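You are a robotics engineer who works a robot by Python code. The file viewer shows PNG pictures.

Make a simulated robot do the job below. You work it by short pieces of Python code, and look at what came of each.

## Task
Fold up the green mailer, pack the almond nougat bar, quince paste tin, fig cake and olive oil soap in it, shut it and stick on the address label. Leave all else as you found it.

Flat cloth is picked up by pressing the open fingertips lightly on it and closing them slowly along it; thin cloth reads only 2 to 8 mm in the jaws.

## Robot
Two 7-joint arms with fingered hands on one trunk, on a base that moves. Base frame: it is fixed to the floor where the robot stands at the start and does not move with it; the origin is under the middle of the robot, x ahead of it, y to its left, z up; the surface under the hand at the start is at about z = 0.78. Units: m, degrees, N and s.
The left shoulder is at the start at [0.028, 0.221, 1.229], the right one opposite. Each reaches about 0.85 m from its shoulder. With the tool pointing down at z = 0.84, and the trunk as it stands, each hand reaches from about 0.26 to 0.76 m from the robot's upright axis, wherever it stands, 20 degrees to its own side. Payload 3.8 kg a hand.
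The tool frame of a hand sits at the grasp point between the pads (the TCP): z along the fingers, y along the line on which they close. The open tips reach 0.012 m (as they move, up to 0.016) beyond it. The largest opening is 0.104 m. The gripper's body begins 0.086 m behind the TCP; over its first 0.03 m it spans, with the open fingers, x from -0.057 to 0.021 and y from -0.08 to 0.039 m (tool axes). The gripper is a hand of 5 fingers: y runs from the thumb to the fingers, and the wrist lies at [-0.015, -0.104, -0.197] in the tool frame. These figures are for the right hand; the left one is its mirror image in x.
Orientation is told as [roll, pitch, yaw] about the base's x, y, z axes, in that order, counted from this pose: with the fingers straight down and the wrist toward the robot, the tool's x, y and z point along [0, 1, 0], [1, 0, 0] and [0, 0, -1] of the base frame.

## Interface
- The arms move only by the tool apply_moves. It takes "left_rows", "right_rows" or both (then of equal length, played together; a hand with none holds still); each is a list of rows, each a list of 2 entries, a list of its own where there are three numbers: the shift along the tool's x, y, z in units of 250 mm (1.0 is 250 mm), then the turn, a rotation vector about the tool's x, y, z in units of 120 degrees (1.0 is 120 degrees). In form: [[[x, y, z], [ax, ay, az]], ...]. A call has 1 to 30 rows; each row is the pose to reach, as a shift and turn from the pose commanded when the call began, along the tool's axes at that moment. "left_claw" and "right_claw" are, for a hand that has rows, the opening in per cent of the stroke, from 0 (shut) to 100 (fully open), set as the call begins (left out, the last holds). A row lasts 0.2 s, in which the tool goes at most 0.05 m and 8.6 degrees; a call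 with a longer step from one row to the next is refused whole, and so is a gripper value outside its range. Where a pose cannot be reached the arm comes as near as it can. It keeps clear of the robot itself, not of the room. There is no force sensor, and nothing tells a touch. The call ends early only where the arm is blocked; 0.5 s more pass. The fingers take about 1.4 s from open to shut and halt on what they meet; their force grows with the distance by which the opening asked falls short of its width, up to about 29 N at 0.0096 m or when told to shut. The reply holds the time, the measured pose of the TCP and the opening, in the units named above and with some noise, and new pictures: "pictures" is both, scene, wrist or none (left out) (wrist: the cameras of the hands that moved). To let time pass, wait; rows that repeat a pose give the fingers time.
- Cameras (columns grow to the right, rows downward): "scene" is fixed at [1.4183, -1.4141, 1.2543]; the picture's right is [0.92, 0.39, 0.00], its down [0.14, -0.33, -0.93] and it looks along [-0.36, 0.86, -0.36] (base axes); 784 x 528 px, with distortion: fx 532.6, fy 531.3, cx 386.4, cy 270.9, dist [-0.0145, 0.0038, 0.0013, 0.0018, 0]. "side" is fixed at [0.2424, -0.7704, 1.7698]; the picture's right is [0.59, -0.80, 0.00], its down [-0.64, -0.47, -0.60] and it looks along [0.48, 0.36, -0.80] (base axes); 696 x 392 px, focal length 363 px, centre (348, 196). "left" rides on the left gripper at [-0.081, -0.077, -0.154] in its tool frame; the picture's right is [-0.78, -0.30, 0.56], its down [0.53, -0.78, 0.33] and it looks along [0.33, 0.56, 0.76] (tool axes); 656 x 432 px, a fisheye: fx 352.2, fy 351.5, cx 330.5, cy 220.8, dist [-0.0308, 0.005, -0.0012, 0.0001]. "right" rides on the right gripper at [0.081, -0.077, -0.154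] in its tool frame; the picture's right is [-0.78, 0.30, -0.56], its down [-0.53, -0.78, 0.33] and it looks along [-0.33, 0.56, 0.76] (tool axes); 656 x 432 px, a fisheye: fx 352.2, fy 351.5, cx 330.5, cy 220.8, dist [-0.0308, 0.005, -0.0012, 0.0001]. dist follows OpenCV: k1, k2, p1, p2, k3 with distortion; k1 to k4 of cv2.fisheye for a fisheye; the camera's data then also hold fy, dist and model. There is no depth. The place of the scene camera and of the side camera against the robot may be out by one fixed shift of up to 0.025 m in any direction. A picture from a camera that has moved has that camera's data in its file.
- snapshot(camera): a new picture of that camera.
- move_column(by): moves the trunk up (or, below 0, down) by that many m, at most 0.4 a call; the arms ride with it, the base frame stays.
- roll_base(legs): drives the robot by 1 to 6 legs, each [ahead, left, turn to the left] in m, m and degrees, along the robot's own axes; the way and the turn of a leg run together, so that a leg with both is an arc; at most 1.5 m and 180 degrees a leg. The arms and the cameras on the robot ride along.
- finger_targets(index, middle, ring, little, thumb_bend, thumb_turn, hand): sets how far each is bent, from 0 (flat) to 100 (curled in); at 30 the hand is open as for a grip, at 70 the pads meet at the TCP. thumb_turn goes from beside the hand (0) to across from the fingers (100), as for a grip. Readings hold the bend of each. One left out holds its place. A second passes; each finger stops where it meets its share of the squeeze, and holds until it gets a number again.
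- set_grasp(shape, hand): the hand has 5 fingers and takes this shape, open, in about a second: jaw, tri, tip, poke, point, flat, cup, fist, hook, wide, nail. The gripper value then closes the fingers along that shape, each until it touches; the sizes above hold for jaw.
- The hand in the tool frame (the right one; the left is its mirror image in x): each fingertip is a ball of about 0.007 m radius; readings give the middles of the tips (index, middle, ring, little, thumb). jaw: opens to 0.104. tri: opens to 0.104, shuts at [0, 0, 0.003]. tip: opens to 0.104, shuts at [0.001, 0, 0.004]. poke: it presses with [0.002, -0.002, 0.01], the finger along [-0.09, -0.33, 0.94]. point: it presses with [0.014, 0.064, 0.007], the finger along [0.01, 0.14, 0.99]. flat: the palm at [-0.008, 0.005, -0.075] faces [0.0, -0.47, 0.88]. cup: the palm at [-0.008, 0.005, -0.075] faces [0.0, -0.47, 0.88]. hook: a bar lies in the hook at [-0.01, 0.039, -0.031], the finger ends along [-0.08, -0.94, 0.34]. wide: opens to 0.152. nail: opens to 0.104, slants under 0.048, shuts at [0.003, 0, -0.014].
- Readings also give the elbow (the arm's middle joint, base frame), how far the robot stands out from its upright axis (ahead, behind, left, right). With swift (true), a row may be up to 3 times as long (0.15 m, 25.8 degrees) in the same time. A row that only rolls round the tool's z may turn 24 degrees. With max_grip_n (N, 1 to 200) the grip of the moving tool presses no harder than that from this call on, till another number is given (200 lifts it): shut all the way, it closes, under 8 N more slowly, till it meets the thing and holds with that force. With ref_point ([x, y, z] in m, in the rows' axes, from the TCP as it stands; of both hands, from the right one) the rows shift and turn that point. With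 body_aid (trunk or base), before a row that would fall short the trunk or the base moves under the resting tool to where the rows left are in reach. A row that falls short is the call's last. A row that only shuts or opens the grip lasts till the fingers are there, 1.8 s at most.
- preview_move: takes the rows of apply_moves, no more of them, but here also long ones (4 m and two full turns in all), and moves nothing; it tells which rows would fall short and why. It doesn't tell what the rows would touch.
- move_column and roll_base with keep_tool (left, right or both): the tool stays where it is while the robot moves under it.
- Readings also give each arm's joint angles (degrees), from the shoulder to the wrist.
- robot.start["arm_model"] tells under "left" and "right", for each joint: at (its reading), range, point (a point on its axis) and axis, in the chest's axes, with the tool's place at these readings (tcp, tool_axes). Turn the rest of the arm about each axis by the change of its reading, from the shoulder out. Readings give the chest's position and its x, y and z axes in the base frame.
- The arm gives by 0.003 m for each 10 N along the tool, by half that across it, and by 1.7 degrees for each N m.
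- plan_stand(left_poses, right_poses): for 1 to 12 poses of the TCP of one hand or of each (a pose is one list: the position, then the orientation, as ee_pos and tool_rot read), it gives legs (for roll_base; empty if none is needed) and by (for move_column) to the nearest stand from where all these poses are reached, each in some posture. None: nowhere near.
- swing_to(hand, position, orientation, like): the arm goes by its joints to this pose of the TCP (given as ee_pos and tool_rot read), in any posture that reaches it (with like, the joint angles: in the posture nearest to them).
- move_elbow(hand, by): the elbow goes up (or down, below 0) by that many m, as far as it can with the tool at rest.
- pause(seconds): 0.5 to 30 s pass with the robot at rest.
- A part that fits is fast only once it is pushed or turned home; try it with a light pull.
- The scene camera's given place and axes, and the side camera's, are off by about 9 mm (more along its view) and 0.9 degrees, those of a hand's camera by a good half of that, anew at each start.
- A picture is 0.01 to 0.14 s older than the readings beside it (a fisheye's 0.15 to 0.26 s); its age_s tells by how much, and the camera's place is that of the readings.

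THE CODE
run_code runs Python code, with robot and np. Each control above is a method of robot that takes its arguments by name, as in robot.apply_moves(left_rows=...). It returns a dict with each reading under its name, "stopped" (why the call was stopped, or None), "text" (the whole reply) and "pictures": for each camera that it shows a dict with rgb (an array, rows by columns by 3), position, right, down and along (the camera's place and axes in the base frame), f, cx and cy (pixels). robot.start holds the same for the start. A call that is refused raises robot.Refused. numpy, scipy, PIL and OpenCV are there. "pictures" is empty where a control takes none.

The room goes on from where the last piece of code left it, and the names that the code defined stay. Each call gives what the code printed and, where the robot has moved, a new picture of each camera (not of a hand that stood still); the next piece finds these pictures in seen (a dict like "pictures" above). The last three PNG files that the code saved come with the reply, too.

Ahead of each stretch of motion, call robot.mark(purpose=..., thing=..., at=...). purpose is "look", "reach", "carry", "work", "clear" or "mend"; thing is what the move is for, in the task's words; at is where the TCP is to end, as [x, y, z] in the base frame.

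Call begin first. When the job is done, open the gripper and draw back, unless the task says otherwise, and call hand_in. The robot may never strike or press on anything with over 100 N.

Request:
begin()

```text
The code runs in /workdir/runs/start0.
time_s: 0.0
left_ee_pos: [0.4908, -0.0829, 0.9681]
left_tool_rot: [0.0, 0.0, 0.0]
left_grip_width: 0.1037
left_shape: jaw
left_bend: [30.0, 30.0, 30.0, 30.0, 30.0, 97.0]
left_fingertips: [[-0.0055, 0.0574, 0.0028], [0.0114, 0.0584, 0.0037], [0.0275, 0.0602, 0.0004], [0.0431, 0.0574, -0.019], [-0.0002, -0.059, 0.0025]]
left_joint angles: [67.8, 9.9, -74.0, 94.9, 28.8, -93.0, 73.7]
left_elbow: [0.2933, 0.243, 1.1085]
right_ee_pos: [0.304, -0.4473, 0.9967]
right_tool_rot: [0.0, 0.0, 0.0]
right_grip_width: 0.1035
right_shape: jaw
right_bend: [30.0, 30.0, 30.0, 30.0, 30.0, 97.0]
right_fingertips: [[0.0055, 0.0576, 0.0034], [-0.0113, 0.0597, 0.0045], [-0.028, 0.0588, 0.0004], [-0.0426, 0.0571, -0.0191], [-0.0003, -0.0596, 0.0014]]
right_joint angles: [12.2, 146.1, -54.7, 134.3, 64.7, 6.7, 54.3]
right_elbow: [0.0116, -0.4051, 1.4572]
trunk travel left (down, up): [-0.302, 0.154]
robot x, y, heading: [-0.0022, 0.0012, 0.2]
stands out: [0.566, 0.316, 0.305, 0.512]
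chest position: [-0.0111, -0.0, 1.232]
chest axes: [[0.9979, 0.0, -0.0641], [0.0, 1.0, 0.0001], [0.0641, -0.0001, 0.9979]]
at 0 s; pictures: scene, right, left, side
```

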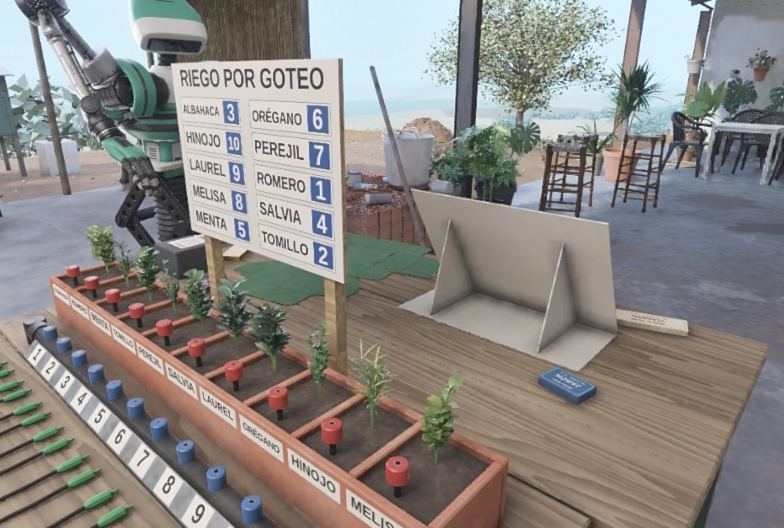

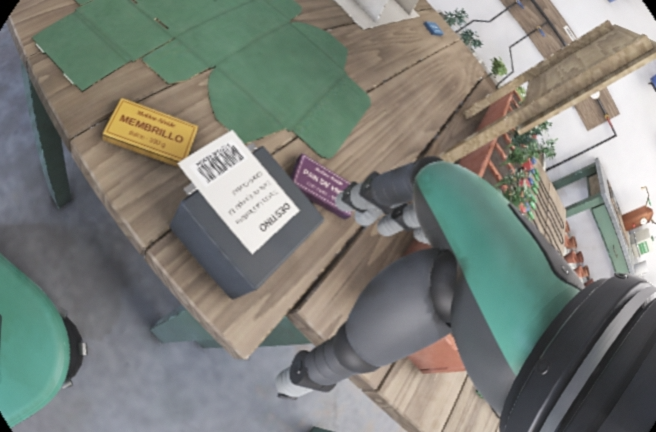

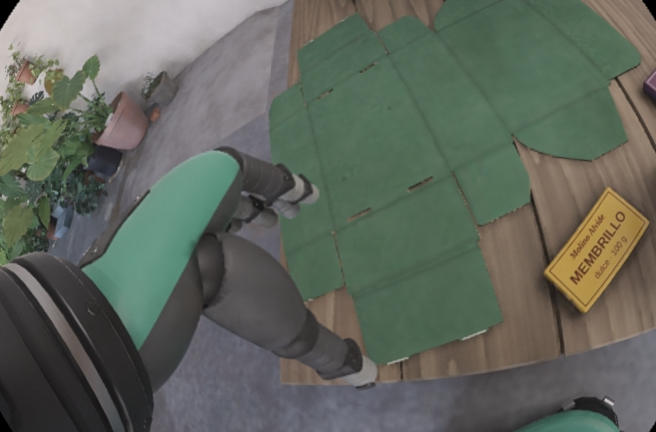

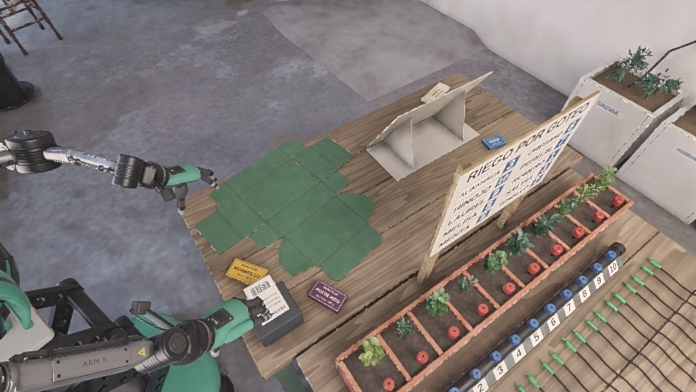

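```python
import numpy as np, cv2, pickle
from PIL import Image
S=robot.start
print(S.keys())
for k,v in S['pictures'].items():
    print(k,{a:(b if a!='rgb' else b.shape) for a,b in v.items()})
print(S['text'])
print(S['arm_model'])
def save(name,img,scale=1,crop=None):
    if crop is not None:
        x0,y0,x1,y1=crop; img=img[y0:y1,x0:x1]
    if scale!=1: img=cv2.resize(img,None,fx=scale,fy=scale,interpolation=cv2.INTER_CUBIC)
    Image.fromarray(img).save(name)
P0=S['pictures']
save('a.png',P0['side']['rgb'],3,(170,50,560,380))
save('b.png',P0['left']['rgb'],2.5,(240,0,656,432))
save('c.png',P0['right']['rgb'],2.5,(0,0,500,370))
```

```text
dict_keys(['stopped', 'text', 'time_s', 'left_ee_pos', 'left_tool_rot', 'left_grip_width', 'left_shape', 'left_bend', 'left_fingertips', 'left_joint angles', 'left_elbow', 'right_ee_pos', 'right_tool_rot', 'right_grip_width', 'right_shape', 'right_bend', 'right_fingertips', 'right_joint angles', 'right_elbow', 'trunk travel left (down, up)', 'robot x, y, heading', 'stands out', 'chest position', 'chest axes', 'pictures', 'arm_model'])
scene {'position': array([ 1.4183, -1.4141,  1.2543]), 'right': array([0.9204, 0.391 , 0.    ]), 'down': array([ 0.1403, -0.3302, -0.9334]), 'along': array([-0.365 ,  0.8591, -0.3588]), 'f': 532.6, 'cx': 386.4, 'cy': 270.9, 'fy': 531.3, 'dist': array([-0.0145,  0.0038,  0.0013,  0.0018,  0.    ]), 'model': 'radial', 'age_s': 0.098, 'rgb': (528, 784, 3)}
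right {'position': array([ 0.2282, -0.3642,  1.1487]), 'right': array([ 0.297 , -0.7778,  0.5539]), 'down': array([-0.7771, -0.5339, -0.3332]), 'along': array([ 0.5549, -0.3315, -0.763 ]), 'f': 352.2, 'cx': 330.5, 'cy': 220.8, 'fy': 351.5, 'dist': array([-0.0308,  0.005 , -0.0012,  0.0001]), 'model': 'fisheye', 'age_s': 0.213, 'rgb': (432, 656, 3)}
left {'position': array([ 0.4124, -0.1639,  1.1218]), 'right': array([-0.2976, -0.7761, -0.556 ]), 'down': array([-0.7774,  0.535 , -0.3308]), 'along': array([ 0.5542,  0.3337, -0.7626]), 'f': 352.2, 'cx': 330.5, 'cy': 220.8, 'fy': 351.5, 'dist': array([-0.0308,  0.005 , -0.0012,  0.0001]), 'model': 'fisheye', 'age_s': 0.195, 'rgb': (432, 656, 3)}
side {'position': array([ 0.2424, -0.7704,  1.7698]), 'right': array([ 0.5948, -0.8039,  0.    ]), 'down': array([-0.6414, -0.4746, -0.6027]), 'along': array([ 0.4845,  0.3585, -0.798 ]), 'f': 362.7, 'cx': 348.0, 'cy': 196.0, 'age_s': 0.055, 'rgb': (392, 696, 3)}
time_s: 0.0
left_ee_pos: [0.4908, -0.0829, 0.9681]
left_tool_rot: [0.0, 0.0, 0.0]
left_grip_width: 0.1037
left_shape: jaw
left_bend: [30.0, 30.0, 30.0, 30.0, 30.0, 97.0]
left_fingertips: [[-0.0055, 0.0574, 0.0028], [0.0114, 0.0584, 0.0037], [0.0275, 0.0602, 0.0004], [0.0431, 0.0574, -0.019], [-0.0002, -0.059, 0.0025]]
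left_joint angles: [67.8, 9.9, -74.0, 94.9, 28.8, -93.0, 73.7]
left_elbow: [0.2933, 0.243, 1.1085]
right_ee_pos: [0.304, -0.4473, 0.9967]
right_tool_rot: [0.0, 0.0, 0.0]
right_grip_width: 0.1035
right_shape: jaw
right_bend: [30.0, 30.0, 30.0, 30.0, 30.0, 97.0]
right_fingertips: [[0.0055, 0.0576, 0.0034], [-0.0113, 0.0597, 0.0045], [-0.028, 0.0588, 0.0004], [-0.0426, 0.0571, -0.0191], [-0.0003, -0.0596, 0.0014]]
right_joint angles: [12.2, 146.1, -54.7, 134.3, 64.7, 6.7, 54.3]
right_elbow: [0.0116, -0.4051, 1.4572]
trunk travel left (down, up): [-0.302, 0.154]
robot x, y, heading: [-0.0022, 0.0012, 0.2]
stands out: [0.566, 0.316, 0.305, 0.512]
chest position: [-0.0111, -0.0, 1.232]
chest axes: [[0.9979, 0.0, -0.0641], [0.0, 1.0, 0.0001], [0.0641, -0.0001, 0.9979]]
{'left': {'at': [67.84, 9.92, -74.03, 94.86, 28.82, -93.03, 73.66], 'range': [[-66.0, 170.0], [-23.0, 147.0], [-147.0, 147.0], [2.0, 144.0], [-164.0, 164.0], [-115.0, 115.0], [-172.0, 172.0]], 'point': [[0.0398, 0.1522, 0.0002], [0.0398, 0.2212, 0.0002], [0.1197, 0.2363, -0.0323], [0.3138, 0.2435, -0.1025], [0.3601, 0.1456, -0.0896], [0.4, -0.0681, -0.0398], [0.4358, -0.0681, -0.0815]], 'axis': [[0.0, -1.0, 0.0001], [0.377, 0.0001, 0.9262], [-0.9124, -0.1722, 0.3714], [-0.3186, -0.2711, -0.9083], [-0.1788, 0.9582, -0.2233], [-0.7278, -0.2815, -0.6253], [-0.6516, -0.0001, 0.7585]], 'slides': [False, False, False, False, False, False, False], 'tcp': [0.5168, -0.0831, -0.2299], 'tool_axes': [[-0.0003, 1.0, -0.0001], [0.998, 0.0003, 0.0639], [0.0639, -0.0001, -0.998]]}, 'right': {'at': [12.17, 146.1, -54.67, 134.32, 64.7, 6.71, 54.32], 'range': [[-66.0, 170.0], [-23.0, 147.0], [-147.0, 147.0], [2.0, 144.0], [-164.0, 164.0], [-115.0, 115.0], [-172.0, 172.0]], 'point': [[0.0398, -0.1519, 0.0003], [0.0398, -0.221, 0.0003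], [0.0244, -0.2698, 0.0714], [0.0082, -0.4038, 0.2277], [0.0807, -0.4396, 0.1544], [0.2135, -0.4608, -0.0235], [0.2493, -0.4608, -0.0652]], 'axis': [[0.0, -1.0, 0.0001], [-0.9775, 0.0, -0.211], [-0.1751, -0.5577, 0.8114], [0.7294, 0.4801, 0.4873], [0.5955, -0.0949, -0.7977], [0.6161, -0.5833, 0.5293], [0.6516, 0.0, -0.7585]], 'slides': [False, False, False, False, False, False, False], 'tcp': [0.3303, -0.4458, -0.2136], 'tool_axes': [[0.0, 1.0, 0.0], [0.998, 0.0, 0.0639], [0.0639, 0.0, -0.998]]}}
at 0 s; pictures: a.png, b.png, c.png
```

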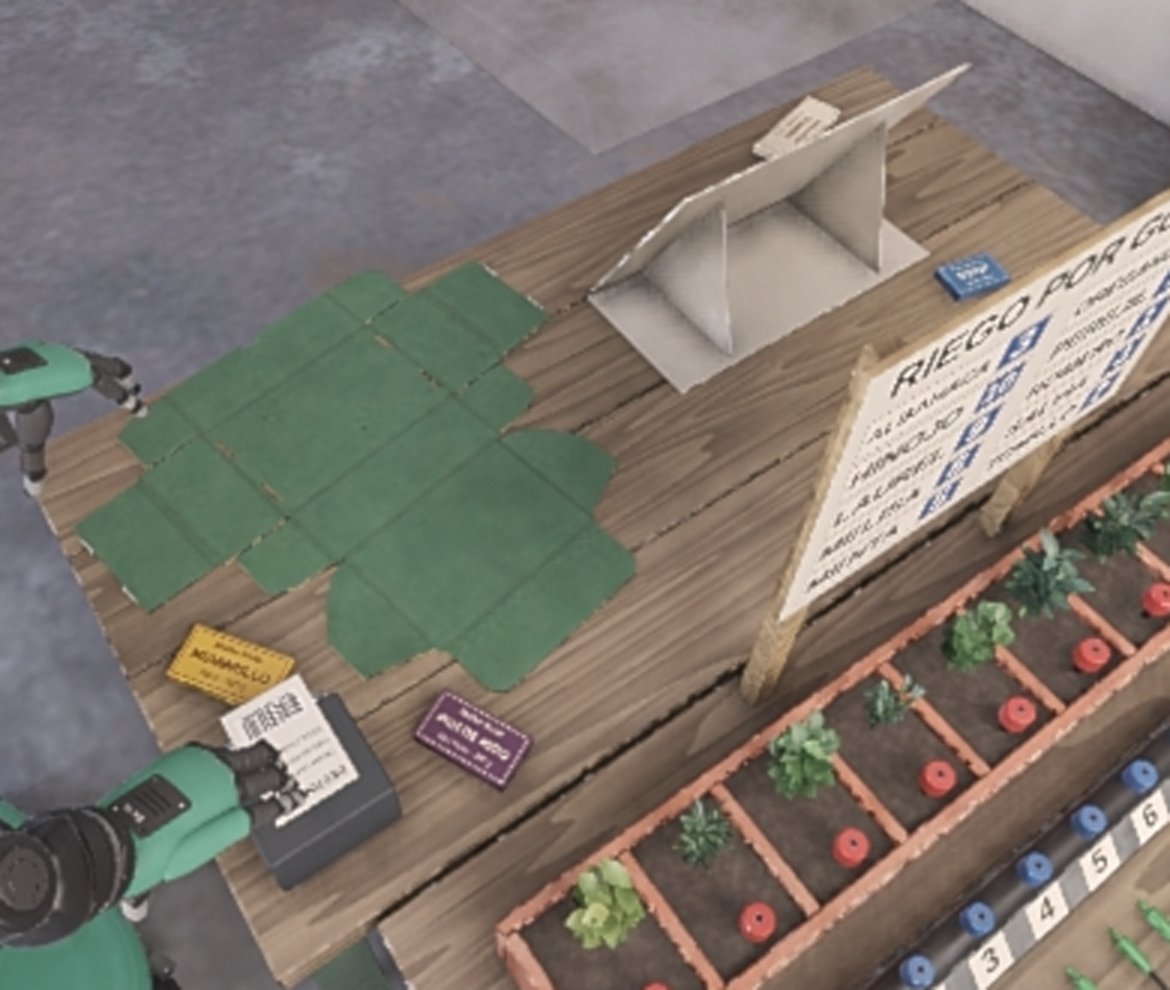

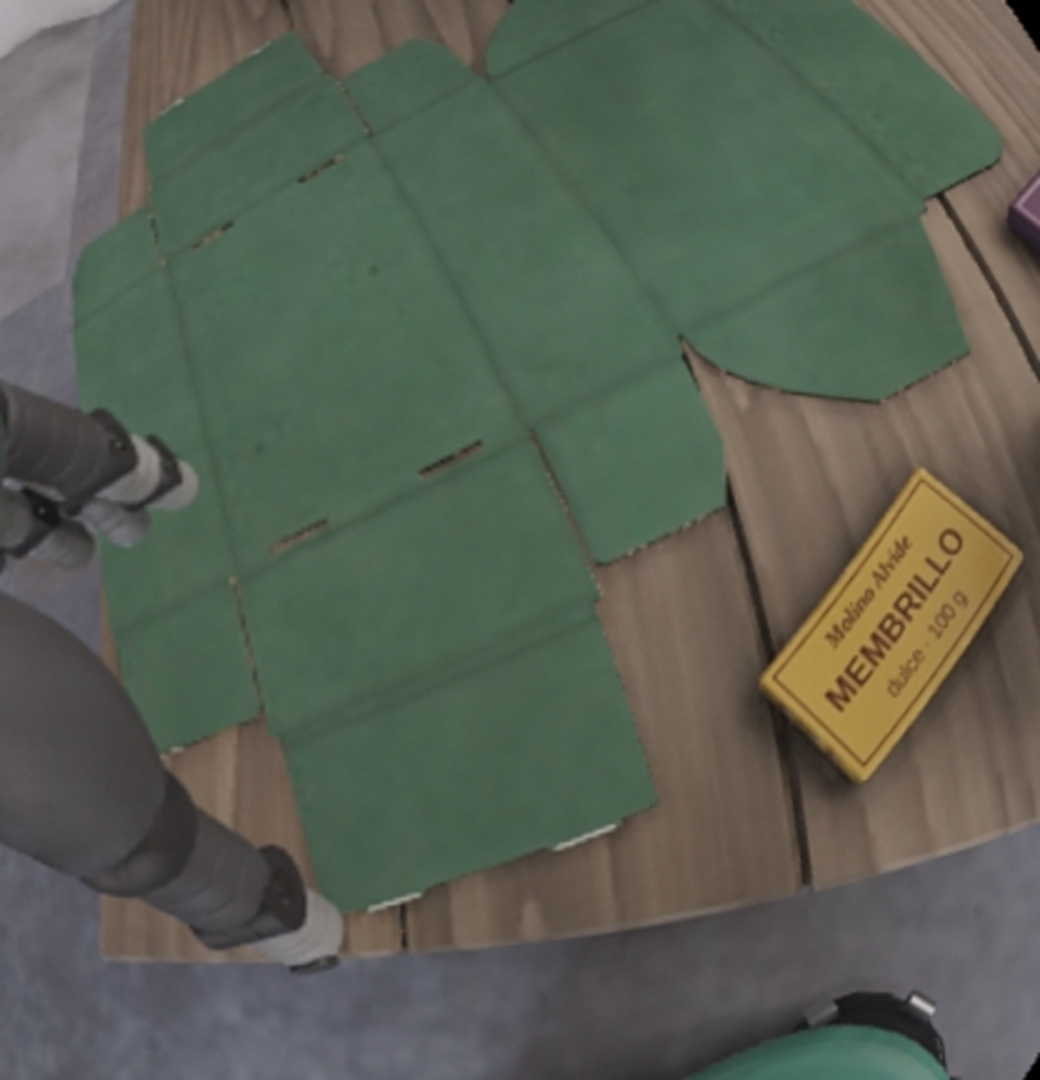

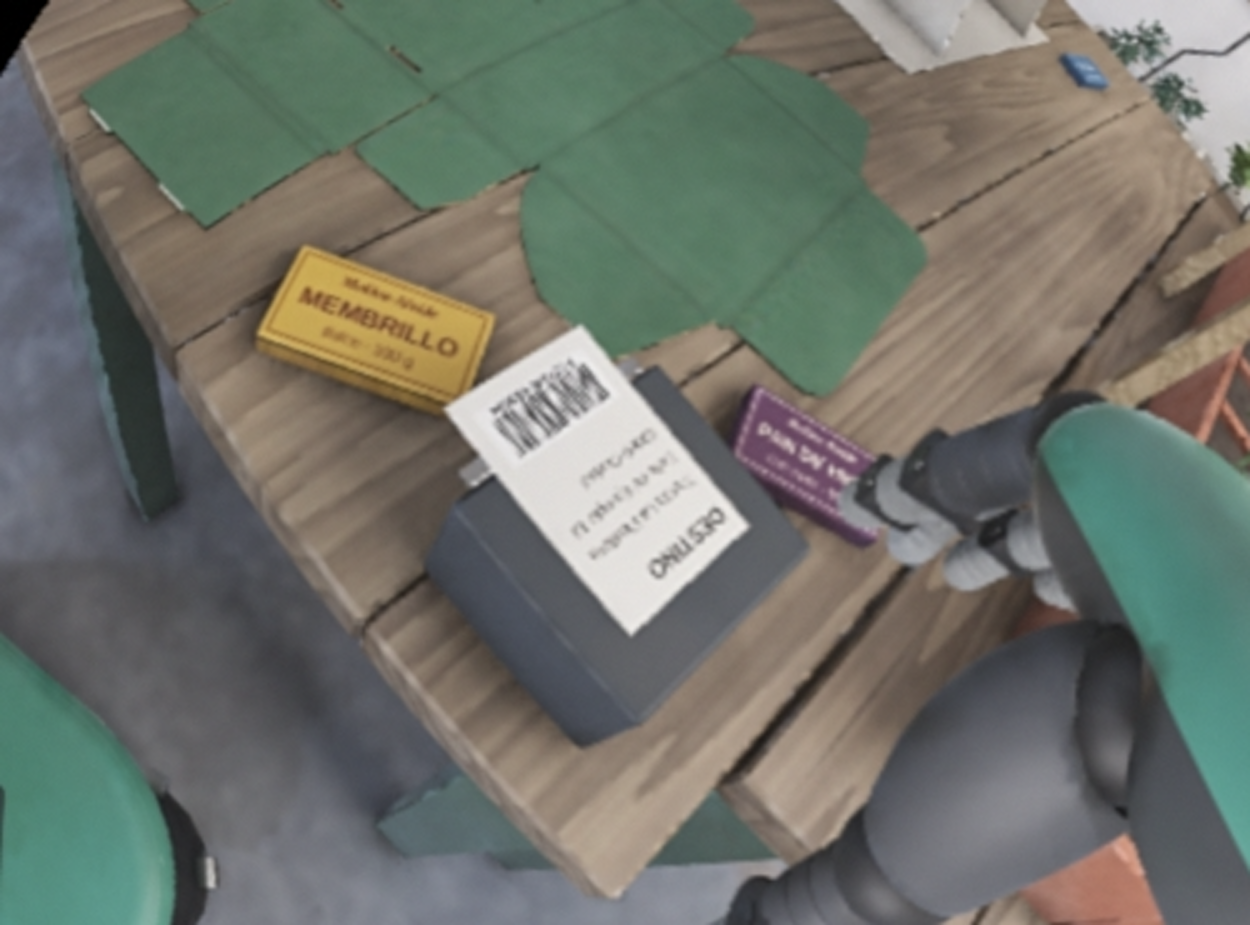

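```python
def cam_R(c): return np.array([c['right'],c['down'],c['along']],float)
def project(c,P):
    P=np.asarray(P,float); sh=P.shape[:-1]; P=P.reshape(-1,3)
    q=(P-c['position'])@cam_R(c).T
    fx=c['f']; fy=c.get('fy',fx); m=c.get('model')
    if m=='fisheye':
        r=np.hypot(q[:,0],q[:,1]); th=np.arctan2(r,q[:,2]); k=c['dist']
        td=th*(1+k[0]*th**2+k[1]*th**4+k[2]*th**6+k[3]*th**8)
        s=td/np.maximum(r,1e-12); x=q[:,0]*s; y=q[:,1]*s
    else:
        z=np.where(q[:,2]>1e-3,q[:,2],np.nan); x=q[:,0]/z; y=q[:,1]/z
        if m=='radial':
            k1,k2,p1,p2,k3=c['dist']; r2=x*x+y*y; d=1+k1*r2+k2*r2**2+k3*r2**3
            x,y=x*d+2*p1*x*y+p2*(r2+2*x*x), y*d+p1*(r2+2*y*y)+2*p2*x*y
    return np.stack([fx*x+c['cx'],fy*y+c['cy']],-1).reshape(*sh,2)
def ray(c,uv):
    fx=c['f']; fy=c.get('fy',fx); m=c.get('model')
    x=(uv[0]-c['cx'])/fx; y=(uv[1]-c['cy'])/fy
    if m=='fisheye':
        td=np.hypot(x,y); th=td; k=c['dist']
        for _ in range(20): th=td/(1+k[0]*th**2+k[1]*th**4+k[2]*th**6+k[3]*th**8)
        s=np.sin(th)/max(td,1e-12); d=np.array([x*s,y*s,np.cos(th)])
    elif m=='radial':
        k1,k2,p1,p2,k3=c['dist']; x0,y0=x,y
        for _ in range(20):
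            r2=x*x+y*y; dd=1+k1*r2+k2*r2**2+k3*r2**3
            x,y=(x0-2*p1*x*y-p2*(r2+2*x*x))/dd,(y0-p1*(r2+2*y*y)-2*p2*x*y)/dd
        d=np.array([x,y,1.])
    else: d=np.array([x,y,1.])
    d=cam_R(c).T@d; return d/np.linalg.norm(d)
def onz(c,uv,z):
    d=ray(c,uv); p=np.array(c['position']); return p+d*(z-p[2])/d[2]
def tri(obs):
    A=np.zeros((3,3)); b=np.zeros(3)
    for c,uv in obs:
        d=ray(c,uv); M=np.eye(3)-np.outer(d,d); A+=M; b+=M@c['position']
    p=np.linalg.solve(A,b)
    return p,[round(float(np.linalg.norm(np.cross(ray(c,uv),p-c['position']))),4) for c,uv in obs]
def ortho(c,x0,x1,y0,y1,z,ppm=1500,grid=0.05):
    # picture: right = +x, up = +y
    xs=np.arange(x0,x1,1/ppm); ys=np.arange(y1,y0,-1/ppm)
    X,Y=np.meshgrid(xs,ys); uv=project(c,np.stack([X,Y,np.full_like(X,z)],-1)).astype(np.float32)
    uv=np.nan_to_num(uv,nan=-10)
    im=cv2.remap(c['rgb'],uv[...,0],uv[...,1],cv2.INTER_CUBIC)
    if grid:
        ov=im.copy()
        for gx in np.arange(np.ceil(x0/grid)*grid,x1,grid):
            u=int(round((gx-x0)*ppm)); cv2.line(ov,(u,0),(u,im.shape[0]),(255,255,255),1); cv2.putText(im,'%.2f'%gx,(u+2,12),0,0.4,(255,255,0),1)
        for gy in np.arange(np.ceil(y0/grid)*grid,y1,grid):
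            v=int(round((y1-gy)*ppm)); cv2.line(ov,(0,v),(im.shape[1],v),(255,255,255),1); cv2.putText(im,'%.2f'%gy,(2,v-2),0,0.4,(255,255,0),1)
        im=cv2.addWeighted(im,0.8,ov,0.2,0)
    return im
save('a.png',ortho(P0['side'],0.25,1.65,-0.75,0.2,0.78,800,0.1))
save('b.png',ortho(P0['left'],0.3,1.05,-0.6,0.1,0.78,1400))
save('c.png',ortho(P0['right'],0.3,1.05,-0.6,0.1,0.78,1400))
```

```text
at 0 s; pictures: a.png, b.png, c.png
```

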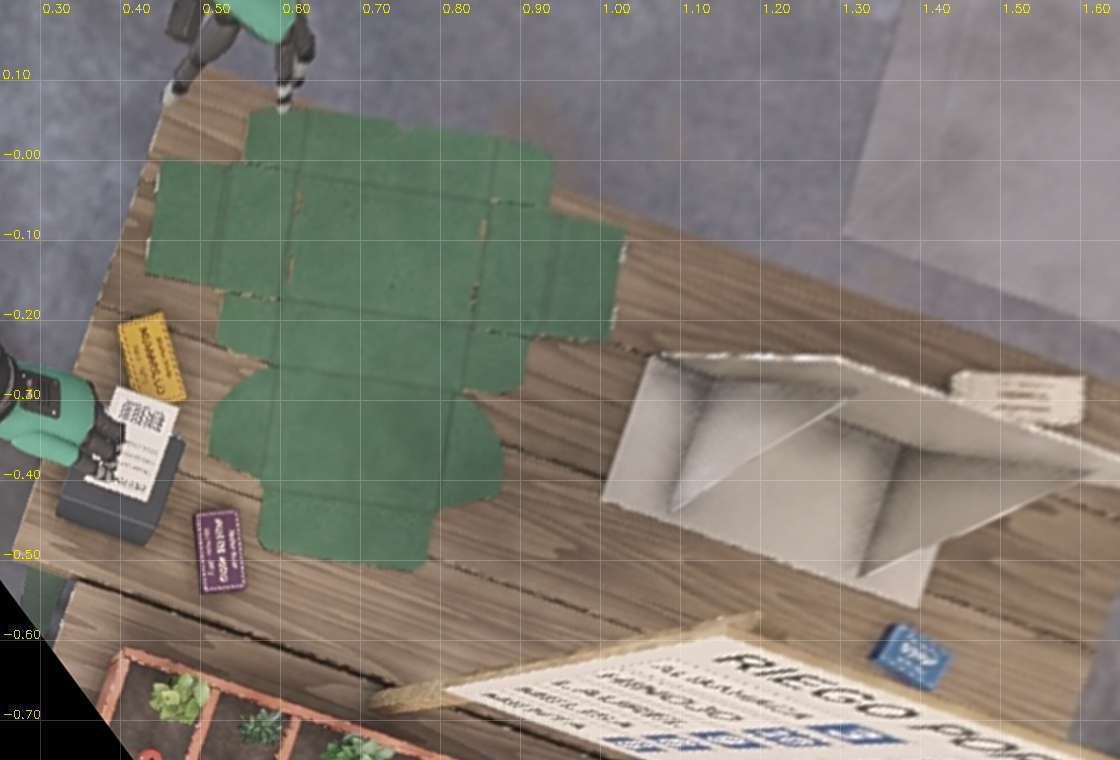

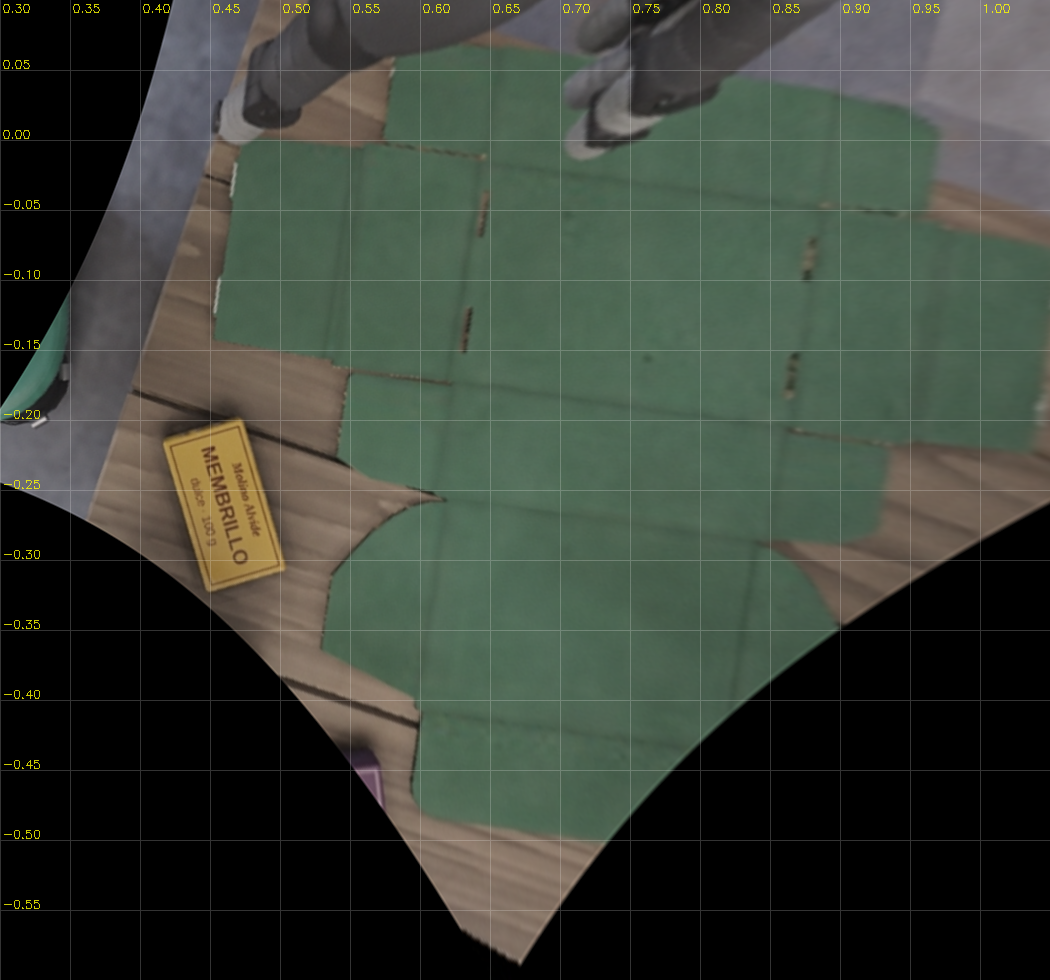

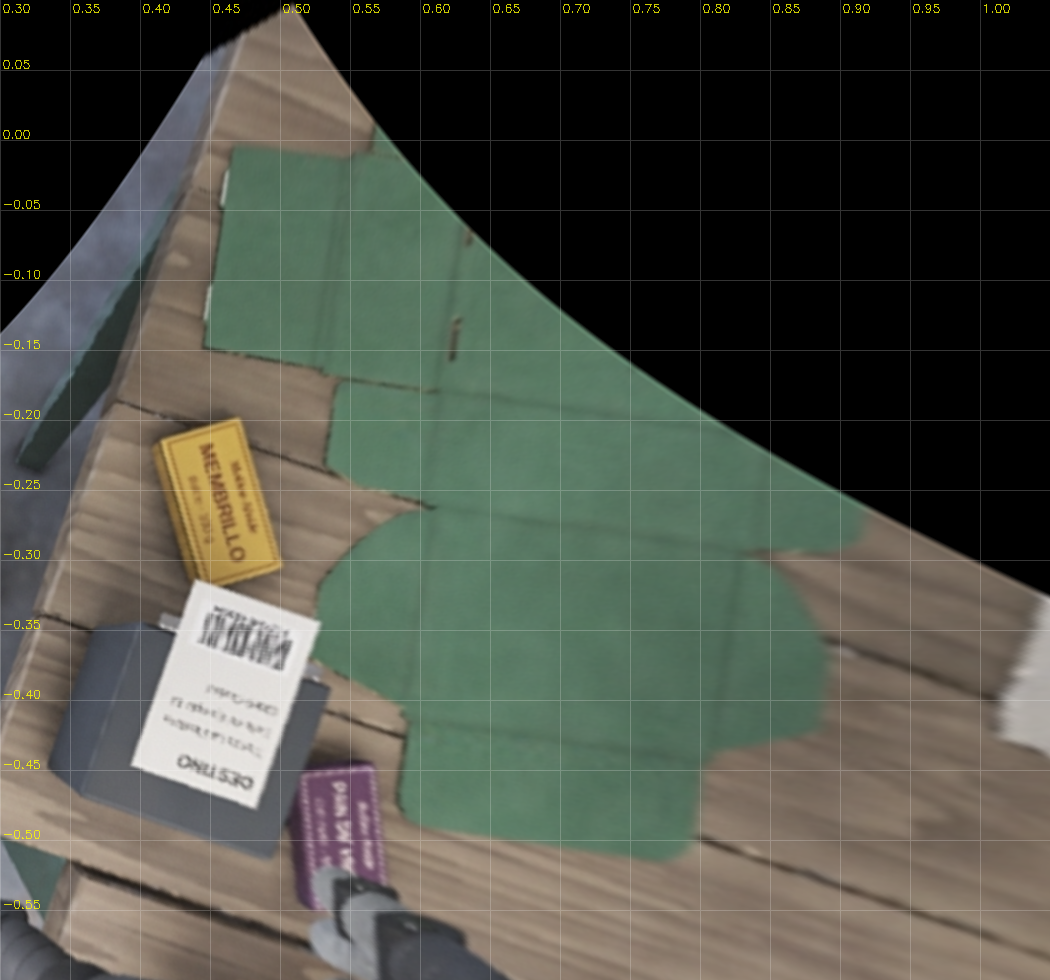

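```python
save('a.png',ortho(P0['side'],-0.5,2.6,-0.6,2.0,0.0,350,0.25))
save('b.png',P0['scene']['rgb'],3,(150,150,500,340))
save('c.png',P0['scene']['rgb'],3,(480,270,784,430))
# triangulate a few blank points
L,R,SD,SC=P0['left'],P0['right'],P0['side'],P0['scene']
def l(u,v): return (240+u/2.5-0.3,v/2.5-0.3)
def r(u,v): return (u/2.5-0.3,v/2.5-0.3)
def s(u,v): return (170+u/3-0.33,50+v/3-0.33)
for n,a,b,c in [('side tip back',(657,802),(206,227),(148,612)),('base back corner',(530,428),(436,96),(288,518)),('lid notch',(682,337),(540,166),(338,565)),('ear tip',(598,566),(357,149),(238,562)),('tuck notch',(926,200),(722,324),(440,650)),('tin corner',(921,468),(495,316),(296,660)),('tin corner2',(762,683),(304,246),(200,625))]:
    print(n,tri([(L,l(*a)),(R,r(*b))]),tri([(L,l(*a)),(SD,s(*c))]))
```

```text
side tip back (array([ 0.45364519, -0.14068044,  0.76760191]), [0.0007, 0.0007]) (array([ 0.44232922, -0.14065906,  0.77952137]), [0.0104, 0.0104])
base back corner (array([ 0.62942631, -0.17343845,  0.76538484]), [0.0022, 0.0022]) (array([ 0.60334022, -0.17692377,  0.79363656]), [0.0098, 0.0098])
lid notch (array([ 0.62358335, -0.26047387,  0.76798484]), [0.0004, 0.0004]) (array([ 0.5969747 , -0.25677329,  0.78942887]), [0.0127, 0.0127])
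ear tip (array([ 0.55547054, -0.16665894,  0.76433101]), [0.0001, 0.0001]) (array([ 0.53772351, -0.1681394 ,  0.78135628]), [0.0102, 0.0102])
tuck notch (array([ 0.60193073, -0.41290862,  0.77126571]), [0.003, 0.003]) (array([ 0.585227  , -0.40471174,  0.78519236]), [0.0108, 0.0108])
tin corner (array([ 0.50186206, -0.30552913,  0.78045574]), [0.001, 0.001]) (array([ 0.49040618, -0.30179491,  0.78940382]), [0.0096, 0.0096])
tin corner2 (array([ 0.47017748, -0.19904461,  0.78037097]), [0.0005, 0.0005]) (array([ 0.46038348, -0.19790109,  0.78759758]), [0.0088, 0.0088])
at 0 s; pictures: a.png, b.png, c.png
```

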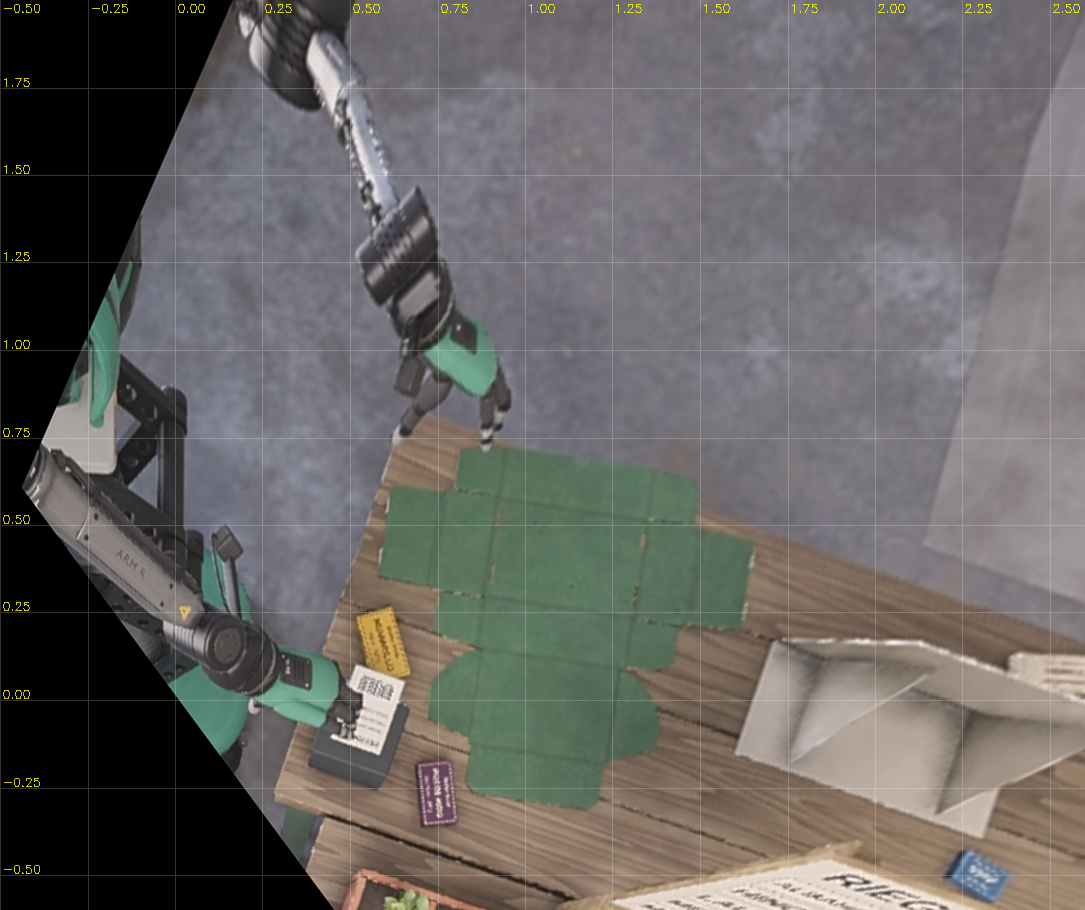

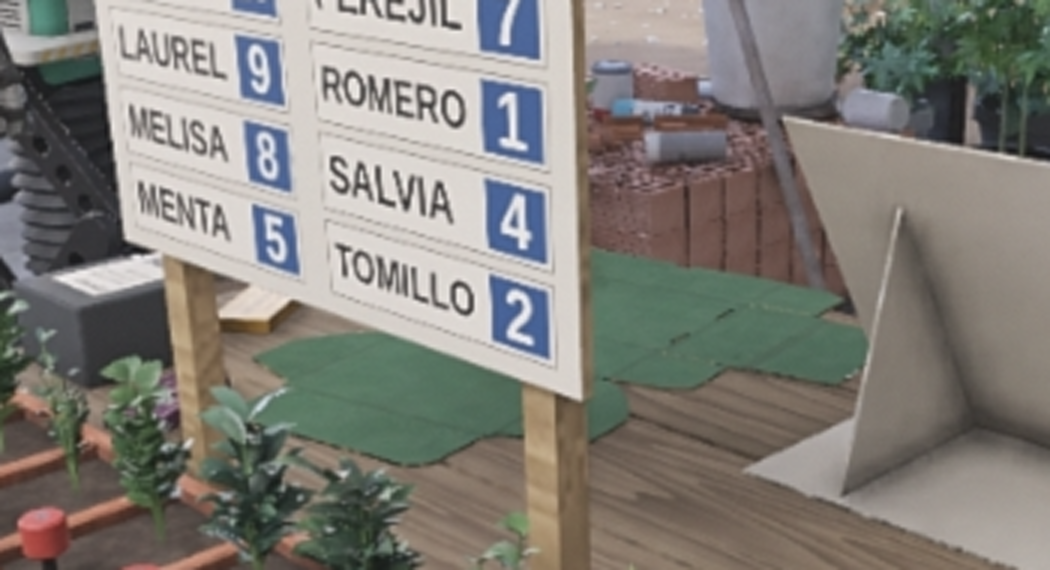

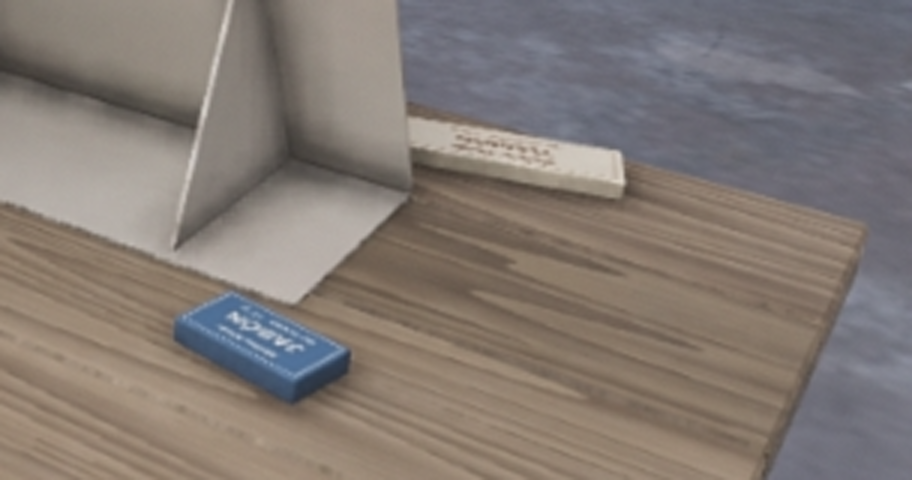

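```python
from scipy.spatial.transform import Rotation as Ro
def Rz(a): return Ro.from_euler('z',a,degrees=True).as_matrix()
ST=dict(S)
LOG=[]   # pictures with readings
def upd(r,show=True):
    global ST
    ST={**ST,**{k:v for k,v in r.items() if k!='pictures'}}
    if r.get('stopped'): print('STOPPED:',r['stopped'])
    return r
def snap(*cams):
    out={}
    for c in cams:
        r=robot.snapshot(camera=c); upd(r)
        out[c]=r['pictures'][c]; LOG.append((c,r['pictures'][c],dict(ST)))
    return out
for c in P0: LOG.append((c,P0[c],dict(ST)))
def leg(frm,to):
    d=(Rz(-frm[2])@np.array([to[0]-frm[0],to[1]-frm[1],0]))
    th=to[2]-frm[2]; k=1 if abs(th)<1e-3 else np.radians(th/2)/np.sin(np.radians(th/2))
    v=Rz(-th/2)@d*k
    return [float(v[0]),float(v[1]),float(th)]
robot.mark(purpose='reach',thing='green mailer',at=[0.55,0.12,0.968])
lg=leg((0,0,0),(0.24,0.50,-40)); print(lg)
r_=upd(robot.roll_base(legs=[lg])); print(r_['text'])
P1=snap('left','right','side','scene')
```

```text
[0.055639204850233305, 0.5633010750325325, -40.0]
time_s: 3.5
left_ee_pos: [0.5637, 0.1254, 0.9671]
left_tool_rot: [0.1, 0.0, -39.8]
left_grip_width: 0.1037
left_shape: jaw
left_bend: [30.0, 30.0, 30.0, 30.0, 30.0, 97.0]
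left_fingertips: [[-0.0055, 0.0574, 0.0028], [0.0114, 0.0584, 0.0037], [0.0275, 0.0602, 0.0004], [0.0431, 0.0574, -0.019], [-0.0002, -0.059, 0.0025]]
left_joint angles: [67.8, 9.9, -74.0, 94.8, 28.8, -93.0, 73.7]
left_elbow: [0.625, 0.5032, 1.1079]
right_ee_pos: [0.188, -0.0338, 0.9961]
right_tool_rot: [0.1, 0.0, -39.7]
right_grip_width: 0.1035
right_shape: jaw
right_bend: [30.0, 30.0, 30.0, 30.0, 30.0, 97.0]
right_fingertips: [[0.0055, 0.0576, 0.0034], [-0.0113, 0.0597, 0.0045], [-0.028, 0.0588, 0.0004], [-0.0426, 0.0571, -0.0191], [-0.0003, -0.0596, 0.0014]]
right_joint angles: [12.2, 146.0, -54.7, 134.3, 64.7, 6.7, 54.3]
right_elbow: [-0.01, 0.1868, 1.4581]
trunk travel left (down, up): [-0.302, 0.154]
robot x, y, heading: [0.2422, 0.5053, -39.6]
stands out: [0.566, 0.325, 0.349, 0.513]
chest position: [0.2308, 0.5091, 1.2313]
chest axes: [[0.7676, -0.6378, -0.064], [0.6391, 0.7691, 0.0013], [0.0484, -0.042, 0.9979]]
at 3 s; pictures: scene, right, left, side
```

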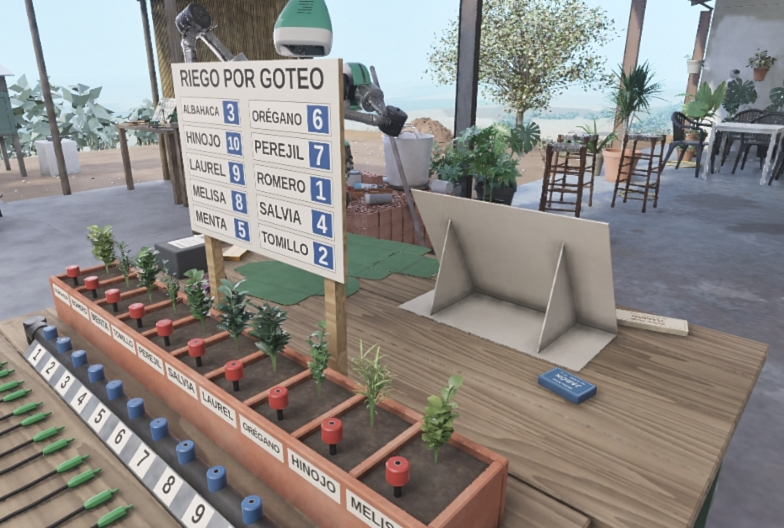

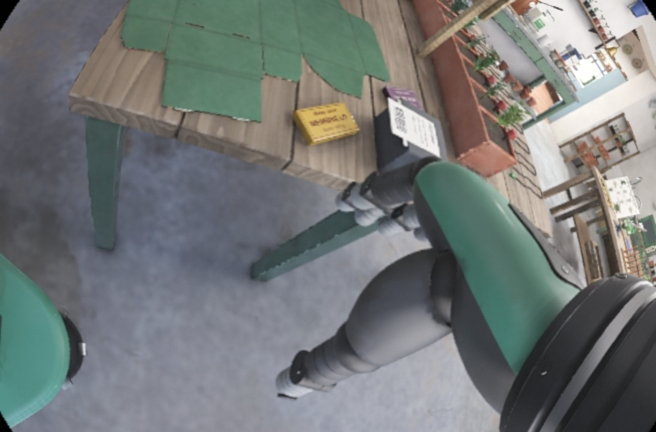

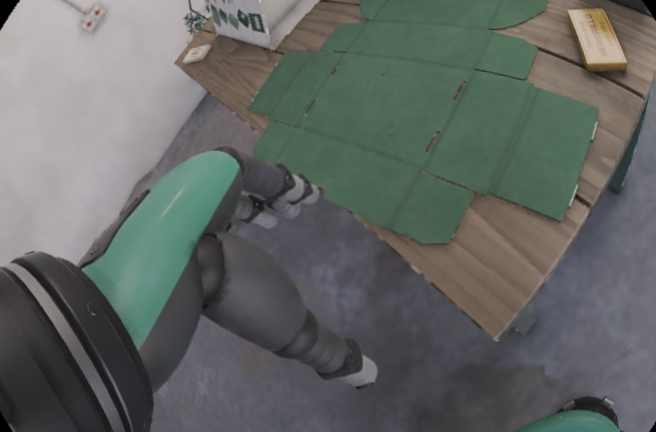

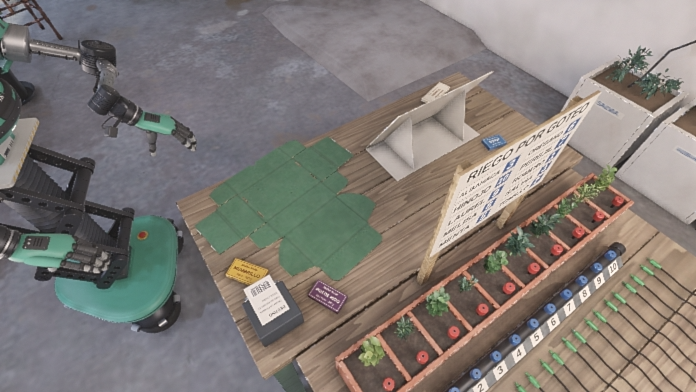

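```python
robot.mark(purpose='reach',thing='green mailer',at=[0.67,-0.07,0.968])
lg=leg(ST['robot x, y, heading'],(0.825,0.41,-98.5)); print(lg)
r_=upd(robot.roll_base(legs=[lg])); print(r_['text'])
P2=snap('left','right','side','scene')
```

```text
[0.3108915947530706, 0.5333755142550508, -58.9]
time_s: 7.1
left_ee_pos: [0.6676, -0.0654, 0.9693]
left_tool_rot: [0.1, 0.0, -98.0]
left_grip_width: 0.1037
left_shape: jaw
left_bend: [30.0, 30.0, 30.0, 30.0, 30.0, 97.0]
left_fingertips: [[-0.0055, 0.0574, 0.0028], [0.0114, 0.0584, 0.0037], [0.0275, 0.0602, 0.0004], [0.0431, 0.0574, -0.019], [-0.0002, -0.059, 0.0025]]
left_joint angles: [67.8, 9.9, -74.0, 94.8, 28.8, -93.0, 73.7]
left_elbow: [1.0169, 0.0821, 1.1104]
right_ee_pos: [0.3343, 0.1686, 0.9968]
right_tool_rot: [0.1, 0.1, -97.9]
right_grip_width: 0.1035
right_shape: jaw
right_bend: [30.0, 30.0, 30.0, 30.0, 30.0, 97.0]
right_fingertips: [[0.0055, 0.0576, 0.0034], [-0.0113, 0.0597, 0.0045], [-0.028, 0.0588, 0.0004], [-0.0426, 0.0571, -0.0191], [-0.0003, -0.0596, 0.0014]]
right_joint angles: [12.2, 146.0, -54.7, 134.3, 64.7, 6.7, 54.3]
right_elbow: [0.4193, 0.4505, 1.4581]
trunk travel left (down, up): [-0.302, 0.154]
robot x, y, heading: [0.8208, 0.4079, -97.9]
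stands out: [0.565, 0.359, 0.351, 0.513]
chest position: [0.8192, 0.4192, 1.2316]
chest axes: [[-0.1383, -0.9884, -0.0633], [0.9903, -0.1387, 0.0014], [-0.0101, -0.0625, 0.998]]
cut short: leg 1
at 7 s; pictures: scene, right, left, side
```

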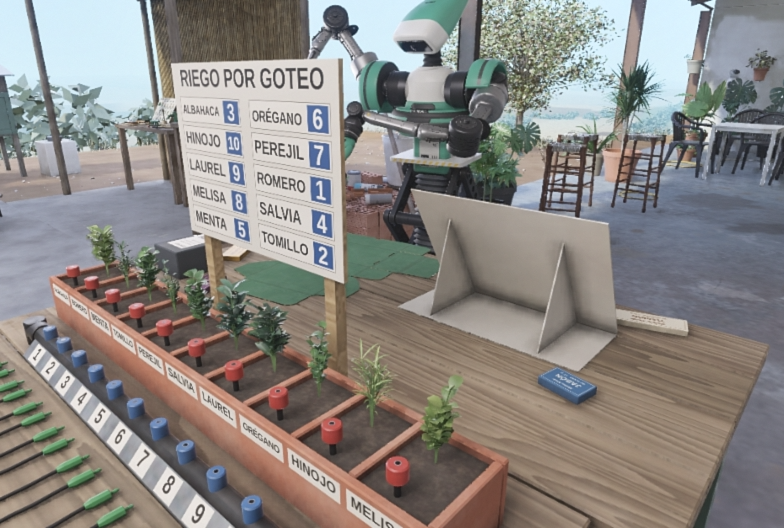

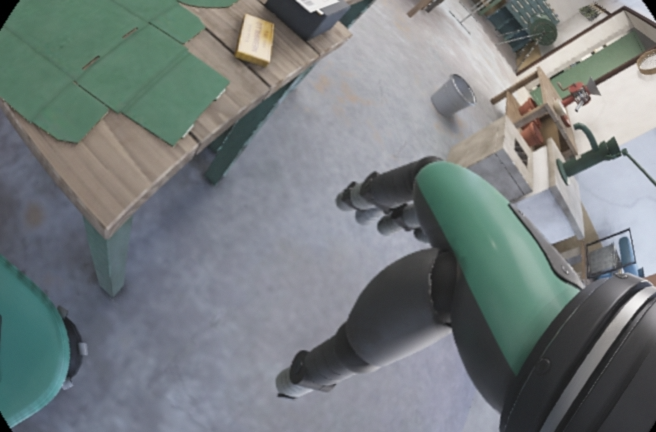

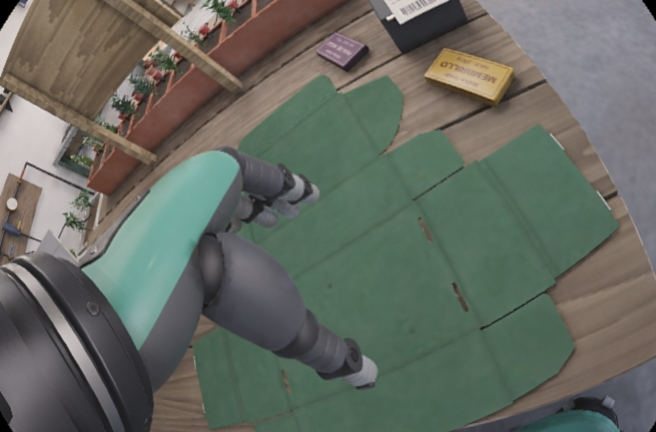

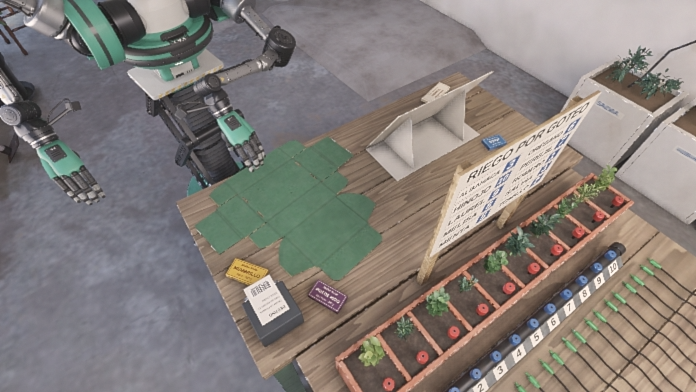

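```python
print({k:v for k,v in r_.items() if k not in('pictures','text')})
save('a.png',P2['side']['rgb'],4,(100,20,380,260))
save('b.png',P1['side']['rgb'],4,(0,80,300,350))
save('c.png',P1['left']['rgb'],6,(160,0,320,90))
```

```text
{'stopped': None, 'time_s': 7.1, 'left_ee_pos': [0.6676, -0.0654, 0.9693], 'left_tool_rot': [0.1, 0.0, -98.0], 'left_grip_width': 0.1037, 'left_shape': 'jaw', 'left_bend': [30.0, 30.0, 30.0, 30.0, 30.0, 97.0], 'left_fingertips': [[-0.0055, 0.0574, 0.0028], [0.0114, 0.0584, 0.0037], [0.0275, 0.0602, 0.0004], [0.0431, 0.0574, -0.019], [-0.0002, -0.059, 0.0025]], 'left_joint angles': [67.8, 9.9, -74.0, 94.8, 28.8, -93.0, 73.7], 'left_elbow': [1.0169, 0.0821, 1.1104], 'right_ee_pos': [0.3343, 0.1686, 0.9968], 'right_tool_rot': [0.1, 0.1, -97.9], 'right_grip_width': 0.1035, 'right_shape': 'jaw', 'right_bend': [30.0, 30.0, 30.0, 30.0, 30.0, 97.0], 'right_fingertips': [[0.0055, 0.0576, 0.0034], [-0.0113, 0.0597, 0.0045], [-0.028, 0.0588, 0.0004], [-0.0426, 0.0571, -0.0191], [-0.0003, -0.0596, 0.0014]], 'right_joint angles': [12.2, 146.0, -54.7, 134.3, 64.7, 6.7, 54.3], 'right_elbow': [0.4193, 0.4505, 1.4581], 'trunk travel left (down, up)': [-0.302, 0.154], 'robot x, y, heading': [0.8208, 0.4079, -97.9], 'stands out': [0.565, 0.359, 0.351, 0.513], 'chest position': [0.8192, 0.4192, 1.2316], 'chest axes': [[-0.1383, -0.9884, -0.0633], [0.9903, -0.1387, 0.0014], [-0.0101, -0.0625, 0.998]], 'cut short': 'leg 1'}
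at 7 s; pictures: a.png, b.png, c.png
```

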